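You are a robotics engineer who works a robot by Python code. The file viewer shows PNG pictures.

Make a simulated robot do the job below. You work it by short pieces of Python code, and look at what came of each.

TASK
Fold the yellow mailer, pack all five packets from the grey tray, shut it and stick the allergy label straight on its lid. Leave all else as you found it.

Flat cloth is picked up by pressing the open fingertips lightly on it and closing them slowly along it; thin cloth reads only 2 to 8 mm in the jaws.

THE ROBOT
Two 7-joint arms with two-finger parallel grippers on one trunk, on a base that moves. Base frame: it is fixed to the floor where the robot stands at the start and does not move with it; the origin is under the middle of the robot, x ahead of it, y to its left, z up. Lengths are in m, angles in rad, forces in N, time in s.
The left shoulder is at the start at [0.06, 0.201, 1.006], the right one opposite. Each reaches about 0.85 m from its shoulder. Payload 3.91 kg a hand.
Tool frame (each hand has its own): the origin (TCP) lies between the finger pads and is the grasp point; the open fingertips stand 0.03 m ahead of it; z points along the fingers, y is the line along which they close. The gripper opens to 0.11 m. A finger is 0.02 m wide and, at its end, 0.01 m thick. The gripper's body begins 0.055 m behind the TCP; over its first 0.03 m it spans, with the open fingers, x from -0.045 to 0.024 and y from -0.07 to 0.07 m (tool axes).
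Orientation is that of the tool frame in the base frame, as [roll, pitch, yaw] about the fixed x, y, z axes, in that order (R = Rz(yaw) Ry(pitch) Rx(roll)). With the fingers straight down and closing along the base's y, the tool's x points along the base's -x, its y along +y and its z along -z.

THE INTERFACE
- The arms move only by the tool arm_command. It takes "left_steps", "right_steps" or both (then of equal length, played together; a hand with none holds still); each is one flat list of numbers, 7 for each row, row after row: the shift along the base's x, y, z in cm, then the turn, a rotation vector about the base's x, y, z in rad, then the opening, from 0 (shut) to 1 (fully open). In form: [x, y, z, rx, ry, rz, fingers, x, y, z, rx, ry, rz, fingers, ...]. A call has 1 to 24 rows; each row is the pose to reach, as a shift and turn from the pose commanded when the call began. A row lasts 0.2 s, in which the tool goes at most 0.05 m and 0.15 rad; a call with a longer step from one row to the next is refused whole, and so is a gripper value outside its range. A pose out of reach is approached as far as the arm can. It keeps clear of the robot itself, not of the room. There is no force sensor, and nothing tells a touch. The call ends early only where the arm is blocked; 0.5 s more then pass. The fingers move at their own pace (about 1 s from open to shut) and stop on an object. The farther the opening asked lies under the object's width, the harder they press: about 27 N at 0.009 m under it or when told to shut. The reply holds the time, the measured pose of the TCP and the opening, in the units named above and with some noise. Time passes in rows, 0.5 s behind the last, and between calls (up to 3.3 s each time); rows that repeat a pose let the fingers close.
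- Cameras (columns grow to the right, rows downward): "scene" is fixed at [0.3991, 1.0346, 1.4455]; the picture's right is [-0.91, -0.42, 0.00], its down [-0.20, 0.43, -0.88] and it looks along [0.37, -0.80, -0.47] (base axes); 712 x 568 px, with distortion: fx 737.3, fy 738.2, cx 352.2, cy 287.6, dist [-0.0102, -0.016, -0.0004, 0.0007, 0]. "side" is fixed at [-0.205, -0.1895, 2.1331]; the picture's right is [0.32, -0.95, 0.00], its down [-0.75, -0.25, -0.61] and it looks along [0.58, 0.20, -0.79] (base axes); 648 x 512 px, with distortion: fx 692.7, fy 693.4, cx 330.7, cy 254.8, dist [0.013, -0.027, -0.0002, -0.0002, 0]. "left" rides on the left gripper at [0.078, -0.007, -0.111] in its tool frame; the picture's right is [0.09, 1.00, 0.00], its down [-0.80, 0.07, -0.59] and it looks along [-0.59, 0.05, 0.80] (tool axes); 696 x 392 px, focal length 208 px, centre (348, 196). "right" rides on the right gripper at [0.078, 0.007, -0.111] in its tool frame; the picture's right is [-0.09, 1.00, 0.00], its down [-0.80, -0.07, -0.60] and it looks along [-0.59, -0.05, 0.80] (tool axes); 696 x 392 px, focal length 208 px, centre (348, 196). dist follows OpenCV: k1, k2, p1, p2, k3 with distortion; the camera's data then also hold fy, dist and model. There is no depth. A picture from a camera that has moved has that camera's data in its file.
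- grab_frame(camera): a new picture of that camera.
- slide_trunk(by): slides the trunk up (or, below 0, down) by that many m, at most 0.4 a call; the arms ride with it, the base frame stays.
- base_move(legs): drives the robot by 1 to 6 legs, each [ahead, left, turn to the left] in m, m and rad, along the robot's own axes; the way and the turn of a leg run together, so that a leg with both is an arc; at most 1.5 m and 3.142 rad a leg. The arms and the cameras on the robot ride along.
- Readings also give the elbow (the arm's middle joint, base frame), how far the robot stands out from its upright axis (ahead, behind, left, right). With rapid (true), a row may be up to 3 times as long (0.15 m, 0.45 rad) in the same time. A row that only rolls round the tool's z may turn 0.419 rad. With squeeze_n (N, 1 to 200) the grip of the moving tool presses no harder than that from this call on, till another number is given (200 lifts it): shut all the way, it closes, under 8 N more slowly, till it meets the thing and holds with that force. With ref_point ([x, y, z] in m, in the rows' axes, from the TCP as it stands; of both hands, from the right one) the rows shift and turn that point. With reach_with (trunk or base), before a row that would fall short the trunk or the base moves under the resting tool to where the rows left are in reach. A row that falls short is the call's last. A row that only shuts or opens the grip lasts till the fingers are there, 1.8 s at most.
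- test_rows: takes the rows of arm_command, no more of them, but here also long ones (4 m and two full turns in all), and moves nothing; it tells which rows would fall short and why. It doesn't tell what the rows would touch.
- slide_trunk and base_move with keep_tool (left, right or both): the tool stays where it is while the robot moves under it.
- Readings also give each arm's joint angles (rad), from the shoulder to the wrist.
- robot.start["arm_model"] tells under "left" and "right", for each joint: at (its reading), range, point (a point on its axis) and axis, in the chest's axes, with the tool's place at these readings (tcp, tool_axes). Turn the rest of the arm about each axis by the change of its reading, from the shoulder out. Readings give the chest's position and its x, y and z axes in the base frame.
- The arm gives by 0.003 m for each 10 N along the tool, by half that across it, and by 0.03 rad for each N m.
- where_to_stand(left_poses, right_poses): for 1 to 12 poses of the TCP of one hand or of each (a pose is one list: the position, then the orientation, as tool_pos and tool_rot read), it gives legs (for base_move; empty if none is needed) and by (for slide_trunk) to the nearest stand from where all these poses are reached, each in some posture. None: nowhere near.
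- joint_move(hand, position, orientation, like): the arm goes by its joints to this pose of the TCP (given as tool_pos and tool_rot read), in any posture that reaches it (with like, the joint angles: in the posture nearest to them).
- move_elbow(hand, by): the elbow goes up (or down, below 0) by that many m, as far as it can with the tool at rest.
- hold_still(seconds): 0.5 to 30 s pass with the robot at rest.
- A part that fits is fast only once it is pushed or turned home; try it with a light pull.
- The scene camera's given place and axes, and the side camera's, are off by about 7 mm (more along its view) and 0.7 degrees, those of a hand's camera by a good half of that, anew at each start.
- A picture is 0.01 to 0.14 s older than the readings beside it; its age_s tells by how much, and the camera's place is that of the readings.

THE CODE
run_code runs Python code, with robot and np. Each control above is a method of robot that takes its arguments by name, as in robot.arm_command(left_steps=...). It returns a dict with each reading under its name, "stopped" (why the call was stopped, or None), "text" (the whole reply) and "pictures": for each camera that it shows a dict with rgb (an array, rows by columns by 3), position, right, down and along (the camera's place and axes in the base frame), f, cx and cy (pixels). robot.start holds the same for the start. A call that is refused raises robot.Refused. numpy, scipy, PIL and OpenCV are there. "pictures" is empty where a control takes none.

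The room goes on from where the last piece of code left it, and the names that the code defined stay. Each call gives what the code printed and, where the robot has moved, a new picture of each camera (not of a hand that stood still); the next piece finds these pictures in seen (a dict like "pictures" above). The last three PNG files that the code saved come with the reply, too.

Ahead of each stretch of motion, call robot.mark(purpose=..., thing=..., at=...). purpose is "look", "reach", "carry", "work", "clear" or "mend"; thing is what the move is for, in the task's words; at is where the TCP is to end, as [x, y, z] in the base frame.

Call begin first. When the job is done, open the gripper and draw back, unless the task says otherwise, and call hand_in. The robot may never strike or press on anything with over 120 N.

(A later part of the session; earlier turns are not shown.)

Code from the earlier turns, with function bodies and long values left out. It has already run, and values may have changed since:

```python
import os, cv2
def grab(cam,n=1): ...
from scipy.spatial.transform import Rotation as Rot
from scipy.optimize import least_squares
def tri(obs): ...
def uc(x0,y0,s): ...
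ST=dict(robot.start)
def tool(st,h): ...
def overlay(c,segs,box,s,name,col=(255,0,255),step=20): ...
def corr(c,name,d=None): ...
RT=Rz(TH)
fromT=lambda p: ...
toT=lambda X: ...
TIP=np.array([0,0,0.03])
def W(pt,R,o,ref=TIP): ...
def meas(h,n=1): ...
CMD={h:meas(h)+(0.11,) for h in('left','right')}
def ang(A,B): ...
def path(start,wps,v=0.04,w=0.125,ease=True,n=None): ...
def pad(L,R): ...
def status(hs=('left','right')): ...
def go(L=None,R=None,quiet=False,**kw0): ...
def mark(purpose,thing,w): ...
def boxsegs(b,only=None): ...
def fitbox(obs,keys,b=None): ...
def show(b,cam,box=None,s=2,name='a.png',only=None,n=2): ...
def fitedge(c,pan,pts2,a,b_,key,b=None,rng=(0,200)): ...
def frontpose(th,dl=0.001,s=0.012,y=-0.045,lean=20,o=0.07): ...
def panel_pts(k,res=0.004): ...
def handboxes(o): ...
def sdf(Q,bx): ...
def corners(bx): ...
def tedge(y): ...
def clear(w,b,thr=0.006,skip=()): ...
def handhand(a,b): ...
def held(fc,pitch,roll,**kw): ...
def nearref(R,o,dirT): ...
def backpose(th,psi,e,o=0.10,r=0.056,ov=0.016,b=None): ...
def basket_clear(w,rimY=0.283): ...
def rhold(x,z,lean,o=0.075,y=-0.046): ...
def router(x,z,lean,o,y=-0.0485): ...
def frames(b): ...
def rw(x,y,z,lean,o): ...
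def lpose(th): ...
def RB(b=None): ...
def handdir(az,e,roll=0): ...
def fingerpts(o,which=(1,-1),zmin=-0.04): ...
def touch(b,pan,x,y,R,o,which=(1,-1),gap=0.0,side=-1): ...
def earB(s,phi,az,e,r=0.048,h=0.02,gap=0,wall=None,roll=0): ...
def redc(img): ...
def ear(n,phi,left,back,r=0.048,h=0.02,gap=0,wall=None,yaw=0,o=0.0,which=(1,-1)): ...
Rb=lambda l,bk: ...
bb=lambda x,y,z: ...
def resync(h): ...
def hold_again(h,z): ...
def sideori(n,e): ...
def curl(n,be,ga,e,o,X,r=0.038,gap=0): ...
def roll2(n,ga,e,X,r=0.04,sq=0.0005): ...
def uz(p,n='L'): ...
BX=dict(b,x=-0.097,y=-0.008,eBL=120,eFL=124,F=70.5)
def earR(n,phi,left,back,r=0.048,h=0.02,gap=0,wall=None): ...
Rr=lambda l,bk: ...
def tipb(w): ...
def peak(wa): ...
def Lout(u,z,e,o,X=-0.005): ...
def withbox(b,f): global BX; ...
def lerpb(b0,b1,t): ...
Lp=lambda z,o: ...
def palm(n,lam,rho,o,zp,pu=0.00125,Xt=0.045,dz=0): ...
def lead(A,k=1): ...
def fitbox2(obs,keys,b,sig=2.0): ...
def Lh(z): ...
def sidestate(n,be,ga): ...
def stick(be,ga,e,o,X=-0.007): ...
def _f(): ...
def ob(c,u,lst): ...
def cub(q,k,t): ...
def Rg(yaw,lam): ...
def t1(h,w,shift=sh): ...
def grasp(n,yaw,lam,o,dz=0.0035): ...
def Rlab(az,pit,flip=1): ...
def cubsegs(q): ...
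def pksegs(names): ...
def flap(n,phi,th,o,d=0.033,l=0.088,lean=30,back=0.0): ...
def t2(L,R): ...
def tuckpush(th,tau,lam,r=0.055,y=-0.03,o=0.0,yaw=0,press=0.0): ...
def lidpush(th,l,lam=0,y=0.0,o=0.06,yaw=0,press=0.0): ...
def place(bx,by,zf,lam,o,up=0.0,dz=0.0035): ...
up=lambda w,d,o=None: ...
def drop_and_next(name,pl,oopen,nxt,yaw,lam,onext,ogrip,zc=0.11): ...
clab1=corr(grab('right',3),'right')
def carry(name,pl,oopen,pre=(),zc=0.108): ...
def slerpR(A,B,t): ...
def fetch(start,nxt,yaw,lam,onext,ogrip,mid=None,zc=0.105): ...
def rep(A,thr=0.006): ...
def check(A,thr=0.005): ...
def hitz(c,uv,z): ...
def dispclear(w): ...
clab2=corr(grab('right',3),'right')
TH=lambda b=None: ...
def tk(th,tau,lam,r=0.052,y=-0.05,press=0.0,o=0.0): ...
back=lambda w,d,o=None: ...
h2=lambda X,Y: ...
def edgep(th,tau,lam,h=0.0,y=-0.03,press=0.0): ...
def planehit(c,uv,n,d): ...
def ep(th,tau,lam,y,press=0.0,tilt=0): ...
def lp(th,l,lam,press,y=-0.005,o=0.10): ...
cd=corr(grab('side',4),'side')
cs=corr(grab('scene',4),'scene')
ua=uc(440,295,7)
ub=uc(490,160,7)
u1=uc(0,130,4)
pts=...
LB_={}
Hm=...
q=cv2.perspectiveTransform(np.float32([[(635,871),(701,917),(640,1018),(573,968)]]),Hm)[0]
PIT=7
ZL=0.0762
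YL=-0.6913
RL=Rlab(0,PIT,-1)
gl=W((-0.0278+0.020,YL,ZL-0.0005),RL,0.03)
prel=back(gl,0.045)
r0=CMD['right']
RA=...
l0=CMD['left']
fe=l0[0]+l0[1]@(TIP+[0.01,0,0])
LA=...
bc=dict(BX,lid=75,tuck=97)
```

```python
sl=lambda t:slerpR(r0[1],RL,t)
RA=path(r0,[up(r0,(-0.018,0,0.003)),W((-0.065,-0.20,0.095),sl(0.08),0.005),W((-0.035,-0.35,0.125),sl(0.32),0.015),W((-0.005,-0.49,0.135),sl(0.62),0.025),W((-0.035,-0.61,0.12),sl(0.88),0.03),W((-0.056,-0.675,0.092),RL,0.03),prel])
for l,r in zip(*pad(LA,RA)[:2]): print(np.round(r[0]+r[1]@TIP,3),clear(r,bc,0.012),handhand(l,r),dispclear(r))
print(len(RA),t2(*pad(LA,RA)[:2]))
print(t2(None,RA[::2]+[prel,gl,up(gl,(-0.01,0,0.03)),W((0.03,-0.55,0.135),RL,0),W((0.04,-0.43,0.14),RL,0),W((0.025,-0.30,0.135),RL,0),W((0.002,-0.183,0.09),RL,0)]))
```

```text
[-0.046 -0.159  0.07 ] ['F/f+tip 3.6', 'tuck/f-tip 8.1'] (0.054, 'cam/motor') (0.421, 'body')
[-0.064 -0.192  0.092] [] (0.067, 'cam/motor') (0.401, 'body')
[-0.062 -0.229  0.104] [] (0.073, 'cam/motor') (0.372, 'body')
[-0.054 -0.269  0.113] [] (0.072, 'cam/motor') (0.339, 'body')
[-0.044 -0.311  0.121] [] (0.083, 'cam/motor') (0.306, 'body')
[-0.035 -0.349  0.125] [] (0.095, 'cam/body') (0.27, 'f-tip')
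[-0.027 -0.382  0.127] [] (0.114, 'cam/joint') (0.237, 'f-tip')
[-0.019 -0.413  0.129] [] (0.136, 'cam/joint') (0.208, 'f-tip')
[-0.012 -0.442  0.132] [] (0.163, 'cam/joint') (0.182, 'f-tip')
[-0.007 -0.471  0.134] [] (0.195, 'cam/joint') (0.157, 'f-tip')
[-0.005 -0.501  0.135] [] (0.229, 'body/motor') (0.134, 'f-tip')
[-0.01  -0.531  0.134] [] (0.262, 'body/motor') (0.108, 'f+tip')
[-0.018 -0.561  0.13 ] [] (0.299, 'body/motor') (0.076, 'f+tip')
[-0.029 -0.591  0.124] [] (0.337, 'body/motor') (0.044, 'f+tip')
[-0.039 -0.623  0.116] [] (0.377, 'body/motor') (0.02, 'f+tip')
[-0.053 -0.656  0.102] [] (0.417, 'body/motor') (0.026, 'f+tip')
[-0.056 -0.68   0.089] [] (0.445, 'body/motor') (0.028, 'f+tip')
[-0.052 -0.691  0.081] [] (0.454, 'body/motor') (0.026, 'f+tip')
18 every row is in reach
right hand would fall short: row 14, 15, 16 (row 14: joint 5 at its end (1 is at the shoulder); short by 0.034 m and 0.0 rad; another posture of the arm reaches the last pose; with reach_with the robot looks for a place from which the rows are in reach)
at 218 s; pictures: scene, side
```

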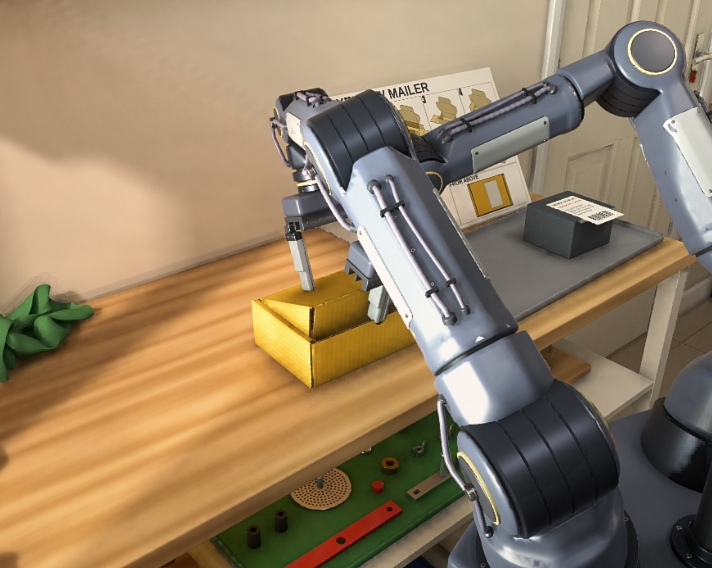

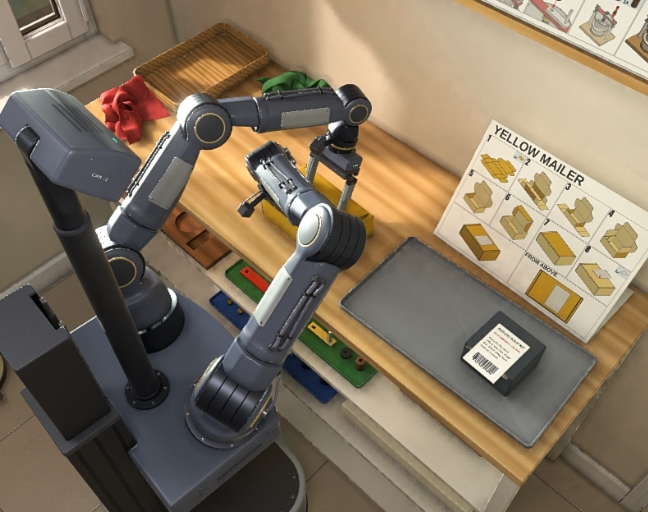

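```python
AM=robot.start['arm_model'];print(ST['chest position'],ST['chest axes'])
def fk(h,q,pts=False):
    m=AM[h];M=np.eye(4);P=[]
    for i in range(7):
        a=np.array(m['axis'][i]);a=a/np.linalg.norm(a);p=np.array(m['point'][i]);P.append(M[:3,:3]@p+M[:3,3])
        Ri=Rot.from_rotvec(a*(q[i]-m['at'][i])).as_matrix();Mi=np.eye(4);Mi[:3,:3]=Ri;Mi[:3,3]=p-Ri@p;M=M@Mi
    C=np.array(ST['chest axes'],float).reshape(3,3).T;c=np.array(ST['chest position'])
    p=toT(c+C@(M[:3,:3]@np.array(m['tcp'])+M[:3,3]));R=RT.T@C@M[:3,:3]@np.array(m['tool_axes']).T
    return (p,R,[toT(c+C@x) for x in P]) if pts else (p,R)
q0=np.array(ST['right_joint angles']);p,R=fk('right',q0);print(p,meas('right')[0],ang(R,meas('right')[1]))
def ik(h,w,q0,qref=None,wt=0.02):
    rg=np.array(AM[h]['range']);qref=q0 if qref is None else qref
    f=lambda q:np.r_[(lambda p,R:np.r_[(p-w[0])*100,Rot.from_matrix(R@w[1].T).as_rotvec()*20])(*fk(h,q)),wt*(q-qref)]
    s=least_squares(f,np.clip(q0,rg[:,0]+.03,rg[:,1]-.03),bounds=(rg[:,0]+.02,rg[:,1]-.02));return s.x,np.linalg.norm(s.fun[:6])
print(AM['right']['range'])
for fl in (-1,1):
    Rq=Rlab(0,PIT,fl);seq=[W((-0.055,YL,0.085),Rq,0),W((-0.008,YL,0.076),Rq,0),W((0.03,-0.55,0.135),Rq,0),W((0.04,-0.43,0.14),Rq,0),W((0.025,-0.30,0.135),Rq,0),W((0.002,-0.183,0.09),Rq,0)]
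    q=np.array([0.3,0.6,0,2.2,0,-1.2,fl*1.57])
    for w in seq:
        q,e=ik('right',w,q);print(fl,np.round(q,2),round(e,3),np.round(fk('right',q,True)[2][3],2))
```

```text
[0.3155, 0.3634, 1.0068] [[0.8735, -0.4868, -0.0016], [0.4868, 0.8735, -0.0001], [0.0015, -0.0007, 1.0]]
[-0.0347 -0.1592  0.0967] [-0.0341 -0.1603  0.0966] 0.0017472416486381246
[[-2.25147, 2.25147], [-1.46608, 2.05949], [-2.56563, 2.56563], [0.03491, 2.6529], [-2.86234, 2.86234], [-2.00713, 2.00713], [-3.00197, 3.00197]]
-1 [ 0.71  0.36 -0.43  2.23 -1.16 -1.33 -1.33] 0.0 [-0.33 -0.62  0.41]
-1 [ 0.64  0.44 -0.37  2.15 -1.04 -1.26 -1.34] 0.0 [-0.3  -0.62  0.4 ]
-1 [ 0.26  0.25 -0.18  2.39 -0.5  -1.01 -1.65] 0.0 [-0.34 -0.57  0.45]
-1 [-0.1   0.37 -0.02  2.45  0.11 -1.13 -1.95] 0.0 [-0.29 -0.53  0.45]
-1 [-0.46  0.62  0.16  2.37  0.63 -1.37 -2.1 ] 0.0 [-0.24 -0.45  0.43]
-1 [-0.69  0.97  0.26  2.14  0.86 -1.58 -2.1 ] 0.0 [-0.2  -0.34  0.39]
1 [ 0.71  0.36 -0.43  2.23 -1.16 -1.33  1.81] 0.0 [-0.33 -0.62  0.41]
1 [ 0.64  0.44 -0.37  2.15 -1.04 -1.26  1.8 ] 0.0 [-0.3  -0.62  0.4 ]
1 [ 0.26  0.25 -0.18  2.39 -0.5  -1.01  1.5 ] 0.0 [-0.34 -0.57  0.45]
1 [-0.1   0.37 -0.02  2.45  0.11 -1.13  1.19] 0.0 [-0.29 -0.53  0.45]
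1 [-0.46  0.62  0.16  2.37  0.63 -1.37  1.05] 0.0 [-0.24 -0.45  0.43]
1 [-0.69  0.97  0.26  2.14  0.86 -1.58  1.04] 0.0 [-0.2  -0.34  0.39]
at 218 s; pictures: none, as the robot has not moved
```

```python
RL=Rlab(0,PIT,1);gl=W((-0.0278+0.020,YL,ZL-0.0005),RL,0.03);prel=back(gl,0.05,0.03)
ret=W((-0.068,-0.215,0.105),r0[1],0.03)
qa,e=ik('right',ret,q0);print(np.round(qa,2),e)
for qr in ([0.71,0.36,-0.43,2.23,-1.16,-1.33,1.81],[0.9,0.4,-0.1,2.2,-1.0,-1.3,1.8],[0.5,0.4,-0.7,2.2,-1.2,-1.4,1.8]):
    qb,e=ik('right',prel,np.array(qr));print(np.round(qb,2),e)
    for t in np.linspace(0,1,11):
        p,R=fk('right',qa+(qb-qa)*t);w=(p,R,0.03);print('  ',np.round(p+R@TIP,3),np.round(R[:,2],2),clear(w,bc,0.02),handhand(LA[-1],w)[0],dispclear(w))
```

```text
[-0.23  0.59  0.74  1.8  -0.88  1.19  1.3 ] 9.509472706613629e-06
[ 0.72  0.37 -0.43  2.23 -1.16 -1.34  1.8 ] 8.775501056606624e-07
   [-0.068 -0.215  0.105] [ 0.26  0.   -0.97] [] 0.008 (0.376, 'body')
   [-0.021 -0.24   0.077] [ 0.31  0.1  -0.95] ['F/f-tip 0.4', 'lid/f+ -4.3', 'tuck/f+tip -6.0', 'dR/f-tip 1.7', 'eFR/f-tip 7.5', 'oR/f-tip 7.9', 'sR/f-tip 2.5', 'iR/f-tip 2.5'] 0.003 (0.328, 'body')
   [ 0.019 -0.276  0.053] [ 0.38  0.19 -0.91] ['lid/f+ -8.2', 'tuck/f+ 12.8', 'dR/f+ -8.2', 'eBR/f+tip 16.1', 'eFR/f+tip 8.4', 'oR/f+tip 4.8', 'sR/f+tip -1.3', 'iR/f+tip -1.0'] 0.018 (0.279, 'body')
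   [ 0.051 -0.321  0.035] [ 0.46  0.25 -0.85] [] 0.059 (0.222, 'body')
   [ 0.071 -0.373  0.022] [ 0.55  0.28 -0.78] ['table/f-tip 7.9'] 0.11 (0.16, 'joint')
   [ 0.079 -0.43   0.015] [ 0.65  0.29 -0.7 ] ['table/f-tip -1.5', 'table/f- 13.3'] 0.172 (0.095, 'joint')
   [ 0.075 -0.488  0.015] [ 0.75  0.28 -0.6 ] ['table/f-tip -4.1', 'table/f- 8.0', 'table/body 15.2'] 0.225 (0.05, 'joint')
   [ 0.059 -0.546  0.021] [ 0.83  0.24 -0.5 ] ['table/f-tip 0.6', 'table/f- 9.7', 'table/body 8.4'] 0.275 (0.013, 'motor')
   [ 0.03  -0.601  0.034] [ 0.91  0.18 -0.38] ['table/f-tip 12.8', 'table/f- 18.7', 'table/body 8.9'] 0.324 (0.006, 'motor')
   [-0.009 -0.65   0.055] [ 0.96  0.1  -0.26] ['table/body 16.8'] 0.371 (-0.005, 'f+tip')
   [-0.057 -0.691  0.082] [ 0.99 -0.   -0.12] [] 0.416 (0.031, 'f+tip')
[ 0.94  0.35 -0.17  2.23 -1.19 -1.26  1.77] 5.992341873396126e-06
   [-0.068 -0.215  0.105] [ 0.26  0.   -0.97] [] 0.008 (0.376, 'body')
   [-0.021 -0.241  0.08 ] [ 0.31  0.11 -0.95] ['F/f-tip 3.0', 'lid/f+ -3.0', 'tuck/f+tip -6.0', 'dR/f-tip 1.3', 'eFR/f-tip 7.9', 'oR/f-tip 8.2', 'sR/f-tip 3.4', 'iR/f-tip 3.5'] 0.004 (0.327, 'body')
   [ 0.019 -0.278  0.059] [ 0.38  0.19 -0.91] ['lid/f+ -7.3', 'tuck/f+ 15.0', 'dR/f+ -7.9', 'eBR/f+tip 18.6', 'eFR/f+tip 8.1', 'oR/f+tip 3.6', 'sR/f+tip -2.0', 'iR/f+tip -2.3'] 0.019 (0.277, 'body')
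   [ 0.05  -0.323  0.042] [ 0.46  0.26 -0.85] [] 0.06 (0.22, 'body')
   [ 0.07  -0.376  0.03 ] [ 0.56  0.29 -0.78] ['table/f-tip 15.6'] 0.113 (0.16, 'joint')
   [ 0.079 -0.432  0.024] [ 0.65  0.3  -0.69] ['table/f-tip 6.6'] 0.175 (0.095, 'joint')
   [ 0.074 -0.49   0.023] [ 0.75  0.29 -0.6 ] ['table/f-tip 3.7', 'table/f- 15.5'] 0.229 (0.052, 'joint')
   [ 0.058 -0.547  0.028] [ 0.83  0.25 -0.49] ['table/f-tip 7.3', 'table/f- 16.2', 'table/body 14.3'] 0.277 (0.011, 'motor')
   [ 0.029 -0.601  0.039] [ 0.91  0.18 -0.38] ['table/f-tip 17.8', 'table/body 13.3'] 0.325 (0.008, 'f-')
   [-0.009 -0.65   0.057] [ 0.96  0.1  -0.25] ['table/body 19.2'] 0.372 (-0.004, 'f+tip')
   [-0.057 -0.691  0.082] [ 0.99 -0.   -0.12] [] 0.416 (0.031, 'f+tip')
[ 0.52  0.42 -0.67  2.23 -1.13 -1.43  1.84] 2.597591976634548e-06
   [-0.068 -0.215  0.105] [ 0.26  0.   -0.97] [] 0.008 (0.376, 'body')
   [-0.021 -0.238  0.073] [ 0.31  0.1  -0.95] ['F/f-tip -2.0', 'lid/f+ -3.3', 'tuck/f+tip -5.4', 'dR/f-tip 2.6', 'eFR/f-tip 7.3', 'oR/f-tip 8.1', 'sR/f-tip 2.1', 'iR/f-tip 2.1'] 0.001 (0.329, 'body')
   [ 0.019 -0.273  0.047] [ 0.37  0.18 -0.91] ['lid/f+ -7.8', 'lid/body 13.7', 'tuck/f+car 9.8', 'tuck/body 14.7', 'dR/f+ -7.8', 'dR/body 16.7', 'eBR/f+tip 15.6', 'eFR/f+tip 8.7', 'oR/f+tip 6.1', 'sR/f+tip -0.1', 'iR/f+tip -0.2'] 0.014 (0.281, 'body')
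   [ 0.051 -0.318  0.026] [ 0.46  0.24 -0.86] ['lid/body 19.9', 'dR/body 19.9', 'eBR/f+tip 18.1', 'oR/f+tip 17.4', 'table/f-tip 15.1'] 0.057 (0.224, 'body')
   [ 0.071 -0.37   0.012] [ 0.55  0.28 -0.79] ['table/f+tip 19.9', 'table/f-tip -2.1', 'table/f- 15.4'] 0.106 (0.159, 'joint')
   [ 0.08  -0.427  0.005] [ 0.65  0.29 -0.71] ['table/f+tip 14.6', 'table/f-tip -12.0', 'table/f- 3.0', 'table/body 19.4'] 0.169 (0.094, 'joint')
   [ 0.076 -0.486  0.005] [ 0.74  0.28 -0.61] ['table/f+tip 16.6', 'table/f-tip -14.0', 'table/f- -1.8', 'table/body 6.1'] 0.222 (0.048, 'joint')
   [ 0.059 -0.545  0.012] [ 0.83  0.24 -0.51] ['table/f-tip -7.9', 'table/f- 1.3', 'table/body 0.6'] 0.272 (0.015, 'motor')
   [ 0.031 -0.601  0.028] [ 0.91  0.17 -0.39] ['table/f-tip 6.5', 'table/f- 12.5', 'table/body 3.2'] 0.324 (0.004, 'body')
   [-0.009 -0.65   0.051] [ 0.96  0.09 -0.26] ['table/body 13.8'] 0.371 (-0.003, 'f+')
   [-0.057 -0.691  0.082] [ 0.99 -0.   -0.12] [] 0.416 (0.031, 'f+tip')
at 218 s; pictures: none, as the robot has not moved
```

```python
sl=lambda t:slerpR(r0[1],RL,t)
def jcheck(qa,qb,n=9,pr=True):
    out=[]
    for t in np.linspace(0,1,n):
        p,R=fk('right',qa+(qb-qa)*t);w=(p,R,0.03);out.append((np.round(p+R@TIP,3),np.round(R[:,2],2),clear(w,bc,0.04),handhand(LA[-1],w)[0],dispclear(w)))
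        if pr: print('  ',*out[-1])
    return out
for P1,P2 in ((W((-0.035,-0.37,0.14),sl(0.15),0.02),W((-0.02,-0.60,0.15),Rlab(0,22,1),0.03)),(W((-0.02,-0.38,0.15),RB()@Rg(-10,30),0.02),W((-0.03,-0.62,0.14),Rlab(0,16,1),0.03))):
    qa,e=ik('right',P1,q0);qb,e2=ik('right',P2,np.array([0.4,0.3,0.0,2.2,-0.8,-1.0,1.5]));print(np.round(qa,2),np.round(qb,2),e,e2);jcheck(qa,qb)
```

```text
[ 0.08  0.11  0.49  1.99 -0.54  0.81  0.82] [ 0.48 -0.09 -0.1   2.33 -1.05 -0.5   2.  ] 5.7622178529345256e-05 6.504811986816638e-05
   [-0.035 -0.37   0.14 ] [ 0.4   0.12 -0.91] [] 0.119 (0.232, 'body')
   [-0.011 -0.405  0.135] [ 0.5   0.11 -0.86] [] 0.148 (0.196, 'body')
   [ 0.006 -0.44   0.131] [ 0.59  0.09 -0.8 ] [] 0.17 (0.163, 'body')
   [ 0.016 -0.475  0.13 ] [ 0.67  0.06 -0.74] [] 0.201 (0.134, 'body')
   [ 0.02  -0.508  0.131] [ 0.74  0.04 -0.67] [] 0.232 (0.11, 'body')
   [ 0.017 -0.538  0.134] [ 0.8   0.02 -0.6 ] [] 0.247 (0.086, 'f-tip')
   [ 0.009 -0.563  0.138] [ 0.85  0.01 -0.53] [] 0.266 (0.068, 'f-tip')
   [-0.004 -0.584  0.143] [ 0.89  0.   -0.45] [] 0.287 (0.057, 'f-tip')
   [-0.02 -0.6   0.15] [ 0.93 -0.   -0.37] [] 0.309 (0.054, 'f-tip')
[-0.03  0.17  0.52  1.99 -0.9   0.93  1.11] [ 0.57 -0.   -0.17  2.36 -1.05 -0.76  1.9 ] 3.199129406287131e-05 3.805273707537644e-05
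   [-0.02 -0.38  0.15] [ 0.49 -0.09 -0.87] [] 0.107 (0.24, 'f-tip')
   [ 0.001 -0.406  0.134] [ 0.55 -0.02 -0.84] [] 0.133 (0.208, 'body')
   [ 0.015 -0.435  0.121] [ 0.6   0.02 -0.8 ] [] 0.155 (0.166, 'body')
   [ 0.024 -0.466  0.113] [ 0.67  0.06 -0.74] [] 0.188 (0.128, 'body')
   [ 0.025 -0.498  0.109] [ 0.73  0.08 -0.67] [] 0.225 (0.096, 'body')
   [ 0.021 -0.53   0.109] [ 0.8   0.09 -0.59] [] 0.252 (0.074, 'body')
   [ 0.01  -0.562  0.115] [ 0.86  0.08 -0.5 ] [] 0.277 (0.058, 'f-')
   [-0.007 -0.592  0.125] [ 0.92  0.05 -0.39] [] 0.305 (0.038, 'f-tip')
   [-0.03 -0.62  0.14] [ 0.96 -0.   -0.28] [] 0.335 (0.038, 'f-tip')
at 218 s; pictures: none, as the robot has not moved
```

```python
P1=W((-0.035,-0.37,0.145),sl(0.15),0.03)
RA=path(r0,[up(r0,(-0.02,0,0.003)),W((-0.068,-0.19,0.09),sl(0.02),0.005),P1],v=0.035)
LA=[l0]*2+[W((fe[0]-dx,fe[1],z),RB()@Rg(0,la),0.10,TIP+[0.01,0,0]) for dx,z,la in((0.001,0.0845,-18),(0.001,0.081,-13),(0.002,0.077,-8),(0.003,0.073,-3),(0.003,0.069,1),(0.003,0.0675,3))]
for l,r in zip(*pad(LA,RA)[:2]): print(np.round(r[0]+r[1]@TIP,3),clear(r,bc,0.012),handhand(l,r))
s=t2(*pad(LA,RA)[:2]);print(s)
if s.startswith('every') and min(handhand(l,r)[0] for l,r in zip(*pad(LA,RA)[:2]))>0.012:
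    mark('work','lid of the mailer',LA[-1]);go(LA,RA)
    b=dict(BX,lid=91.5,tuck=91)
    cl=show(b,'left',None,2,'b.png');cs=show(b,'scene',(220,190,460,400),5,'c.png');cd=show(b,'side',(240,140,400,290),6,'a.png')
```

```text
[-0.044 -0.158  0.069] ['F/f-tip 1.5', 'tuck/f-tip 6.4'] (0.053, 'cam/motor')
[-0.066 -0.179  0.084] [] (0.065, 'cam/motor')
[-0.068 -0.207  0.098] [] (0.058, 'cam/motor')
[-0.066 -0.235  0.11 ] [] (0.054, 'cam/motor')
[-0.063 -0.264  0.121] [] (0.043, 'cam/body')
[-0.058 -0.296  0.13 ] [] (0.062, 'cam/body')
[-0.05  -0.33   0.138] [] (0.093, 'joint/body')
[-0.04  -0.357  0.143] [] (0.107, 'joint/body')
[-0.035 -0.37   0.145] [] (0.118, 'joint/body')
every row is in reach
t 221.7
left tip [ 0.06   -0.1646  0.0713] err mm [-0.1 -1.2  3.3] rot [ 0.001 -0.004 -0.003] open 0.0997 q [-0.347, 0.675, 0.012, 1.407, -0.389, 1.159, 0.546] elb [-0.21 -0.02  0.42]
right tip [-0.0364 -0.3727  0.145 ] err mm [-1.4 -2.7  0. ] rot [-0.005 -0.002  0.001] open 0.0301 q [0.302, 0.119, 0.742, 1.981, -0.581, 0.846, 0.848] elb [-0.38 -0.56  0.46]
at 222 s; pictures: scene, right, left, side, b.png, c.png, a.png
```

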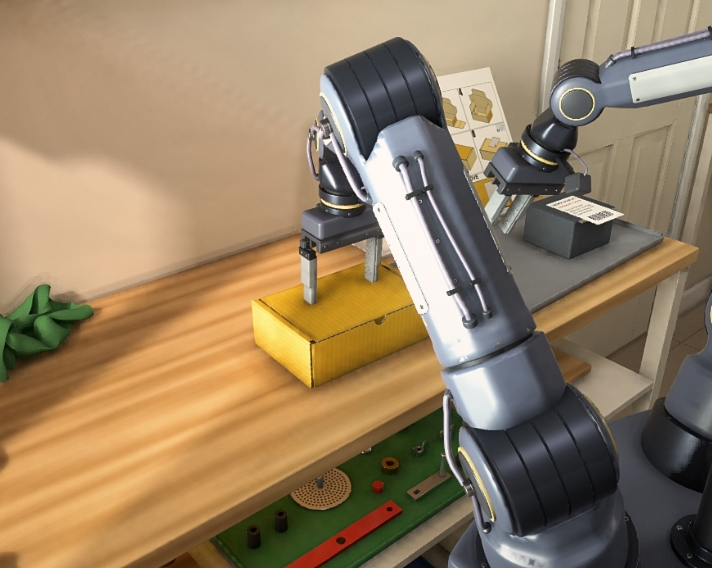

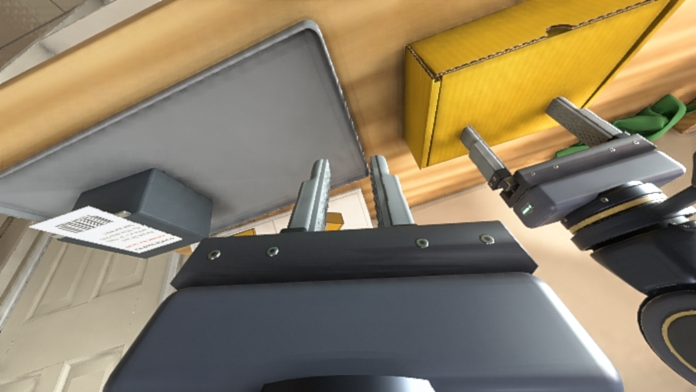

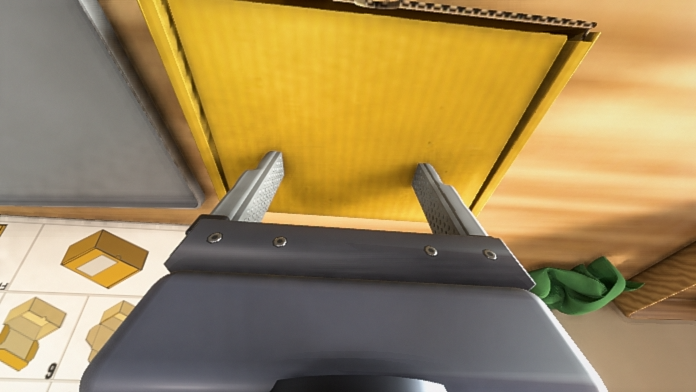

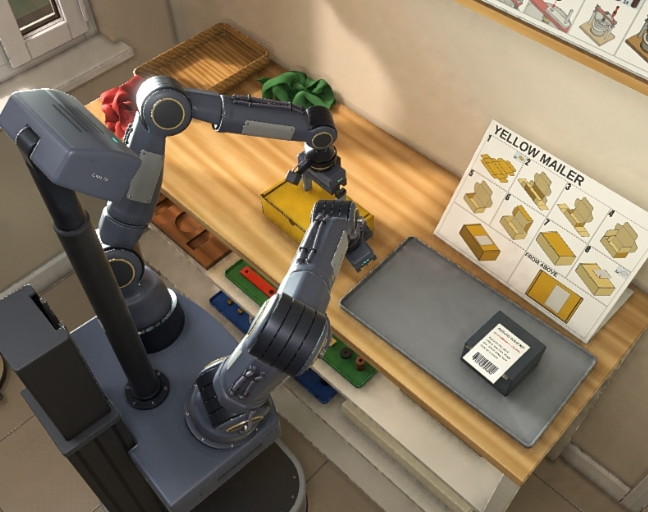

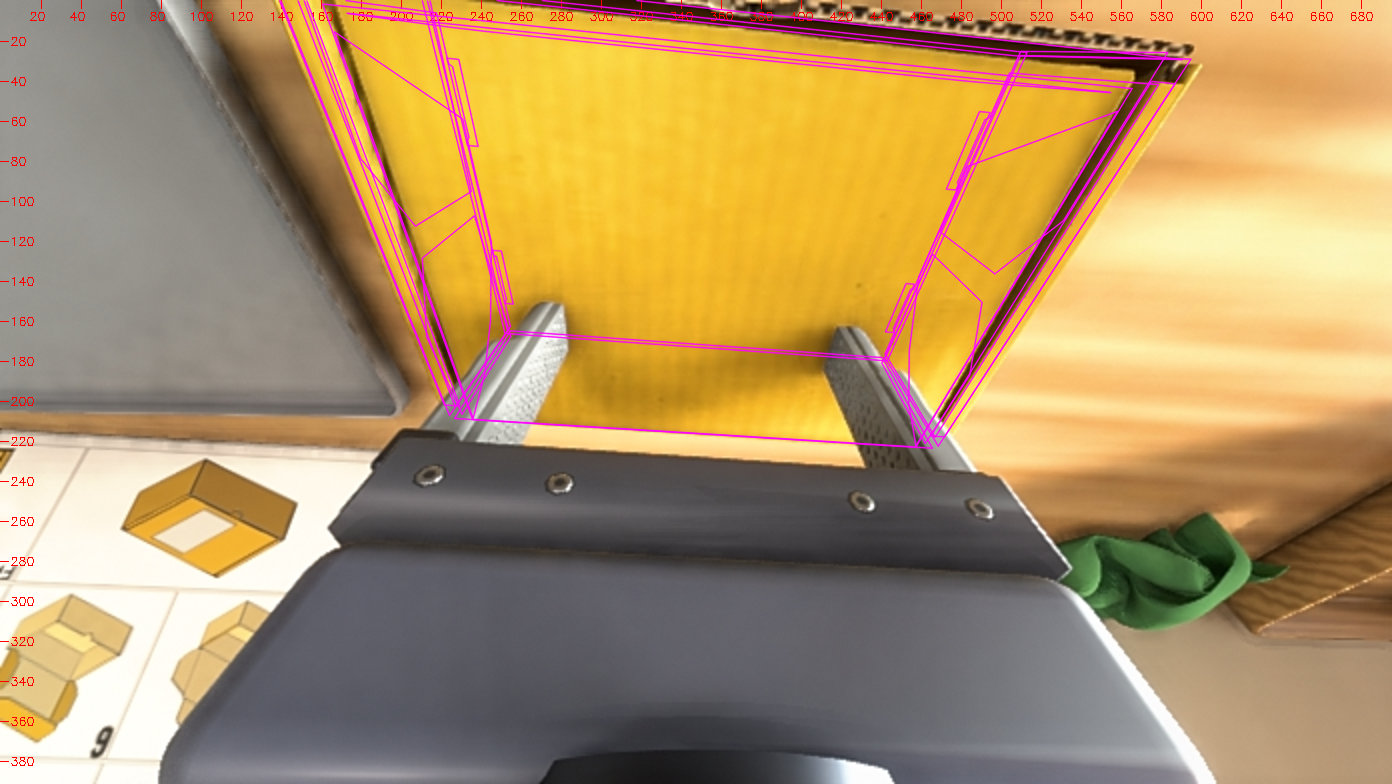

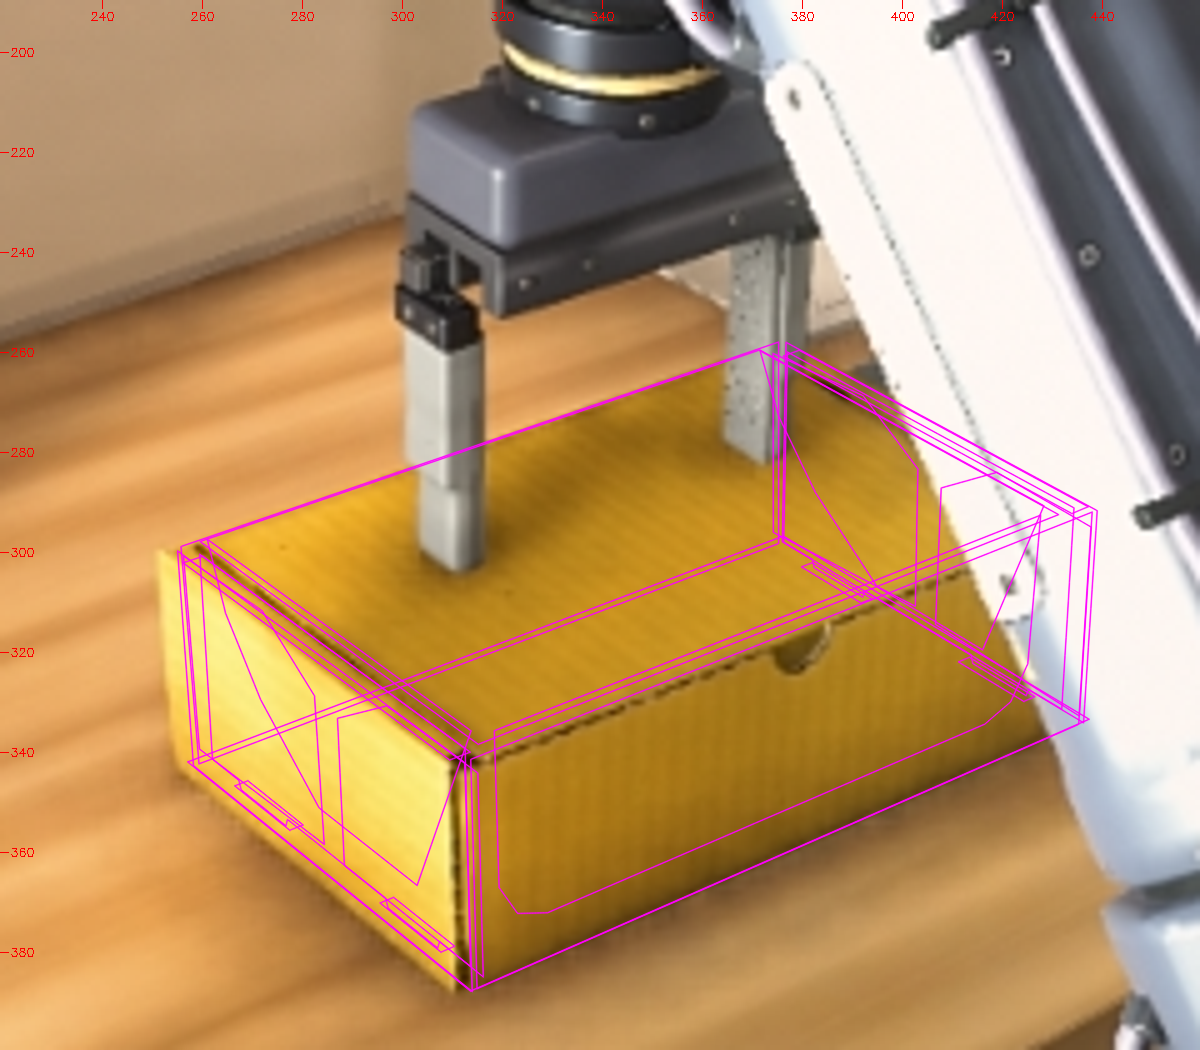

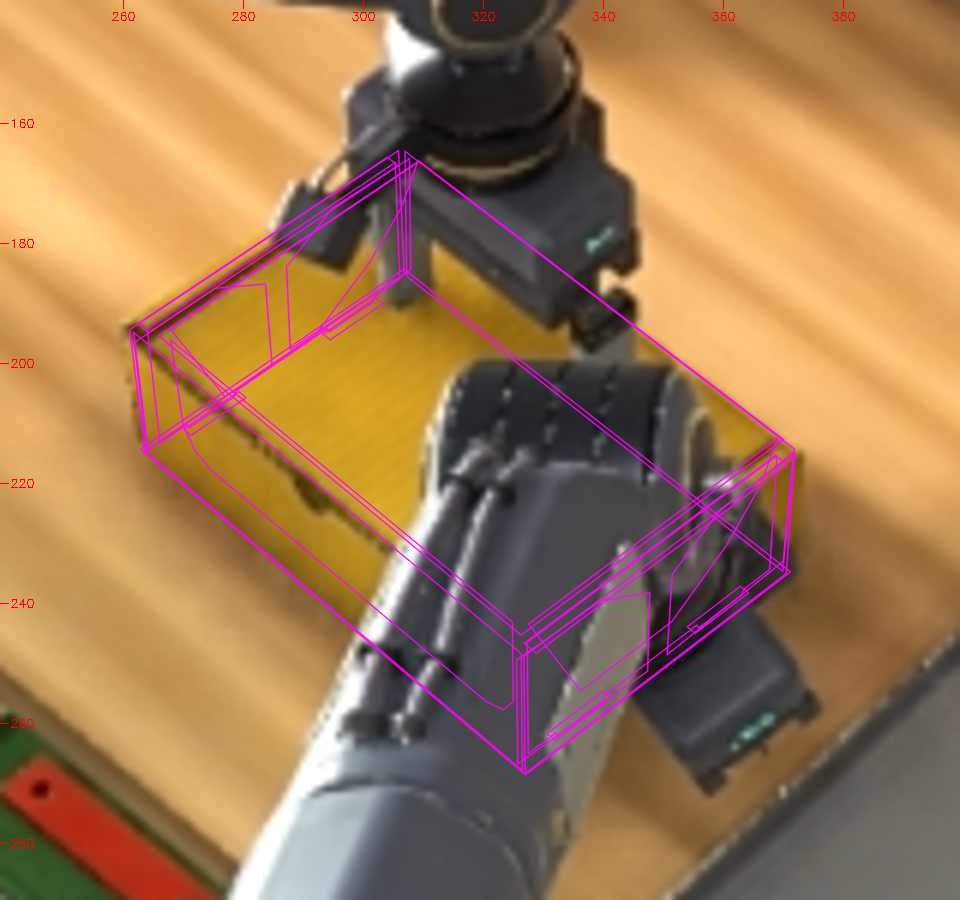

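```python
BX.update(lid=91.5,tuck=89,dL=89,dR=89);bc=dict(BX)
qa=np.array(ST['right_joint angles'])
P2=W((-0.025,-0.605,0.15),Rlab(0,18,1),0.03)
qb,e=ik('right',P2,np.array([0.6,0.1,0.1,2.3,-0.9,-0.7,1.7]));print(np.round(qa,2),np.round(qb,2),e,np.round(fk('right',qb,True)[2][3],2));o=jcheck(qa,qb)
Rb=RT@P2[1];rpy=Rot.from_matrix(Rb).as_euler('xyz');print(fromT(P2[0]),rpy)
p_,R_=tool(ST,'right');print(ST['right_tool_rot'],Rot.from_matrix(R_).as_euler('xyz'))
```

```text
[ 0.3   0.12  0.74  1.98 -0.58  0.85  0.85] [ 0.67 -0.06  0.02  2.36 -1.02 -0.64  1.94] 2.3540929221341787e-05 [-0.43 -0.54  0.47]
   [-0.036 -0.37   0.146] [ 0.4   0.12 -0.91] [] 0.118 (0.236, 'body')
   [-0.01  -0.404  0.137] [ 0.51  0.11 -0.86] [] 0.148 (0.198, 'body')
   [ 0.008 -0.439  0.131] [ 0.6   0.1  -0.79] [] 0.169 (0.161, 'body')
   [ 0.019 -0.474  0.127] [ 0.68  0.08 -0.73] [] 0.201 (0.129, 'body')
   [ 0.022 -0.508  0.127] [ 0.76  0.06 -0.65] [] 0.235 (0.103, 'body')
   [ 0.019 -0.538  0.129] [ 0.82  0.04 -0.57] [] 0.251 (0.083, 'f-tip')
   [ 0.009 -0.565  0.133] [ 0.87  0.03 -0.49] [] 0.271 (0.063, 'f-tip')
   [-0.006 -0.587  0.14 ] [ 0.92  0.01 -0.4 ] [] 0.294 (0.052, 'f-tip')
   [-0.025 -0.605  0.15 ] [ 0.95 -0.   -0.31] [] 0.318 (0.051, 'f-tip')
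[ 0.5088 -0.1588  1.0211] [1.885  0.     1.0872]
[2.935, 0.384, 2.44] [2.935 0.384 2.44 ]
at 222 s; pictures: none, as the robot has not moved
```

```python
mark('reach','allergy label',prel)
r=robot.joint_move(hand='right',position=[float(x) for x in fromT(P2[0])],orientation=[float(x) for x in rpy],like=[float(x) for x in qb])
ST.update({k:v for k,v in r.items() if k!='pictures'});print(r['stopped'],r['text'][:200]);CMD['right']=P2;status()
RA=path(P2,[W((-0.056,-0.672,0.098),Rlab(0,9,1),0.03),prel])
l0=CMD['left'];lw=W(bb(0.045,-0.022,0.14),RB()@Rg(0,0),0.04)
LA=path(l0,[up(l0,0.03),lw],n=len(RA))
for w in RA: print(np.round(w[0]+w[1]@TIP,3),dispclear(w),clear(w,BX,0.025))
print(t2(LA,RA))
print(t2(None,RA+[gl,up(gl,(-0.01,0,0.03)),W((0.03,-0.55,0.135),RL,0),W((0.04,-0.43,0.14),RL,0),W((0.025,-0.32,0.135),RL,0)]))
```

```text
None t: 224.9
left_tool_pos: [0.8141, 0.1795, 0.9626]
left_tool_rot: [3.14, 0.055, 2.656]
left_opening: 0.0997
left_joint angles: [-0.346, 0.677, 0.012, 1.407, -0.389, 1.159, 0.545]
left_elbow: [0.6483, 0.
left tip [ 0.06   -0.1646  0.0712] err mm [-0.1 -1.2  3.2] rot [ 0.001 -0.004 -0.004] open 0.0997 q [-0.346, 0.677, 0.012, 1.407, -0.389, 1.159, 0.545] elb [-0.21 -0.02  0.42]
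right tip [-0.0247 -0.6045  0.1491] err mm [ 0.3  0.5 -0.9] rot [-0.001  0.005 -0.001] open 0.0301 q [0.754, -0.066, 0.105, 2.358, -1.025, -0.637, 1.944] elb [-0.43 -0.54  0.47]
[-0.034 -0.618  0.141] (0.04, 'f-tip') []
[-0.046 -0.639  0.124] (0.03, 'f-tip') []
[-0.054 -0.661  0.107] (0.029, 'f-tip') []
[-0.057 -0.683  0.089] (0.03, 'f-tip') []
[-0.057 -0.691  0.082] (0.031, 'f+tip') []
every row is in reach
every row is in reach
at 225 s; pictures: scene, right, side
```

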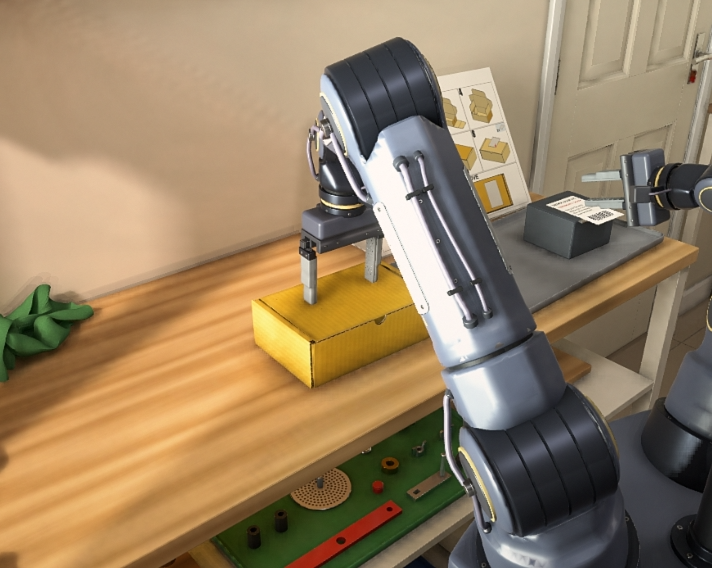

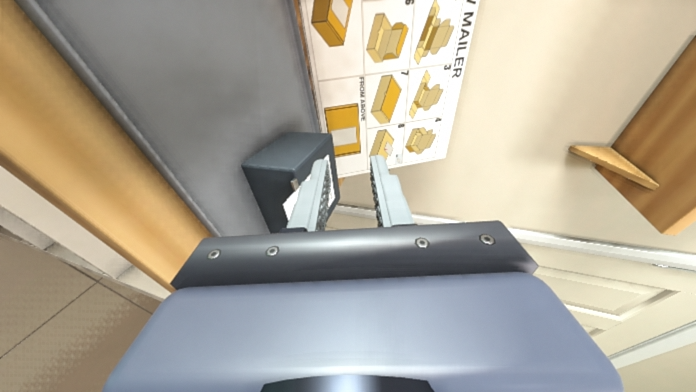

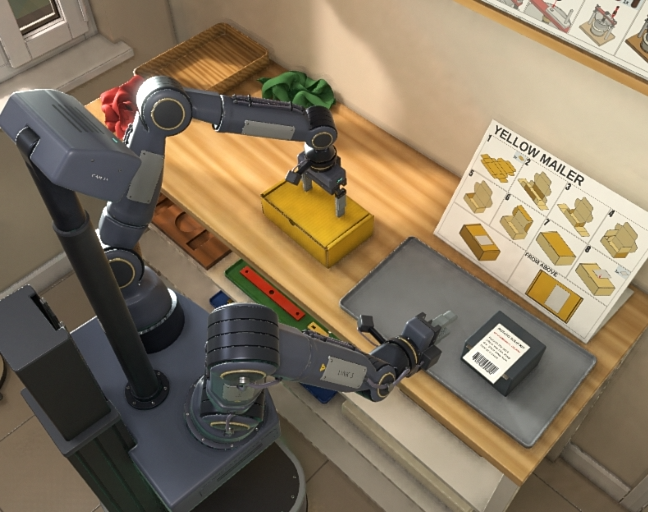

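```python
RA=path(P2,[W((-0.056,-0.672,0.098),Rlab(0,9,1),0.03),back(gl,0.04),gl],v=0.035)
lw=W(bb(0.045,-0.022,0.15),RB()@Rg(0,0),0.04)
LA=path(l0,[up(l0,0.03),lw],n=len(RA))
for w in RA: print(np.round(w[0]+w[1]@TIP,3),dispclear(w),clear(w,BX,0.02))
mark('reach','allergy label',gl);go(LA,RA)
cr=corr(grab('right',3),'right');lab=[LB_[k] for k in('FL','FR','BR','BL')]
overlay(cr,[(fromT(a),fromT(b)) for a,b in zip(lab,lab[1:]+lab[:1])],(240,70,460,240),6,'a.png')
cl=show(BX,'left',None,2,'b.png');cs=corr(grab('scene',2),'scene');overlay(cs,[],(500,160,712,290),6,'c.png')
```

```text
[-0.039 -0.62   0.139] (0.04, 'f-tip') []
[-0.052 -0.645  0.12 ] (0.032, 'f-tip') []
[-0.056 -0.669  0.1  ] (0.029, 'f-tip') []
[-0.046 -0.691  0.08 ] (0.02, 'f-tip') []
[-0.024 -0.691  0.076] (0.002, 'f-tip') []
[-0.008 -0.691  0.076] (0.001, 'f-tip') []
t 227.2
left tip [ 0.0829 -0.1827  0.1513] err mm [-0.4 -0.3  1.3] rot [-0.     0.003 -0.003] open 0.0399 q [-0.391, 0.747, 0.033, 1.04, -0.342, 1.506, 0.489] elb [-0.19 -0.03  0.41]
right tip [-0.0087 -0.6912  0.0767] err mm [-0.9  0.1  1. ] rot [ 0.002  0.002 -0.003] open 0.0301 q [0.815, 0.408, -0.159, 2.154, -1.063, -1.18, 1.758] elb [-0.32 -0.64  0.4 ]
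at 227 s; pictures: scene, right, left, side, a.png, b.png, c.png
```

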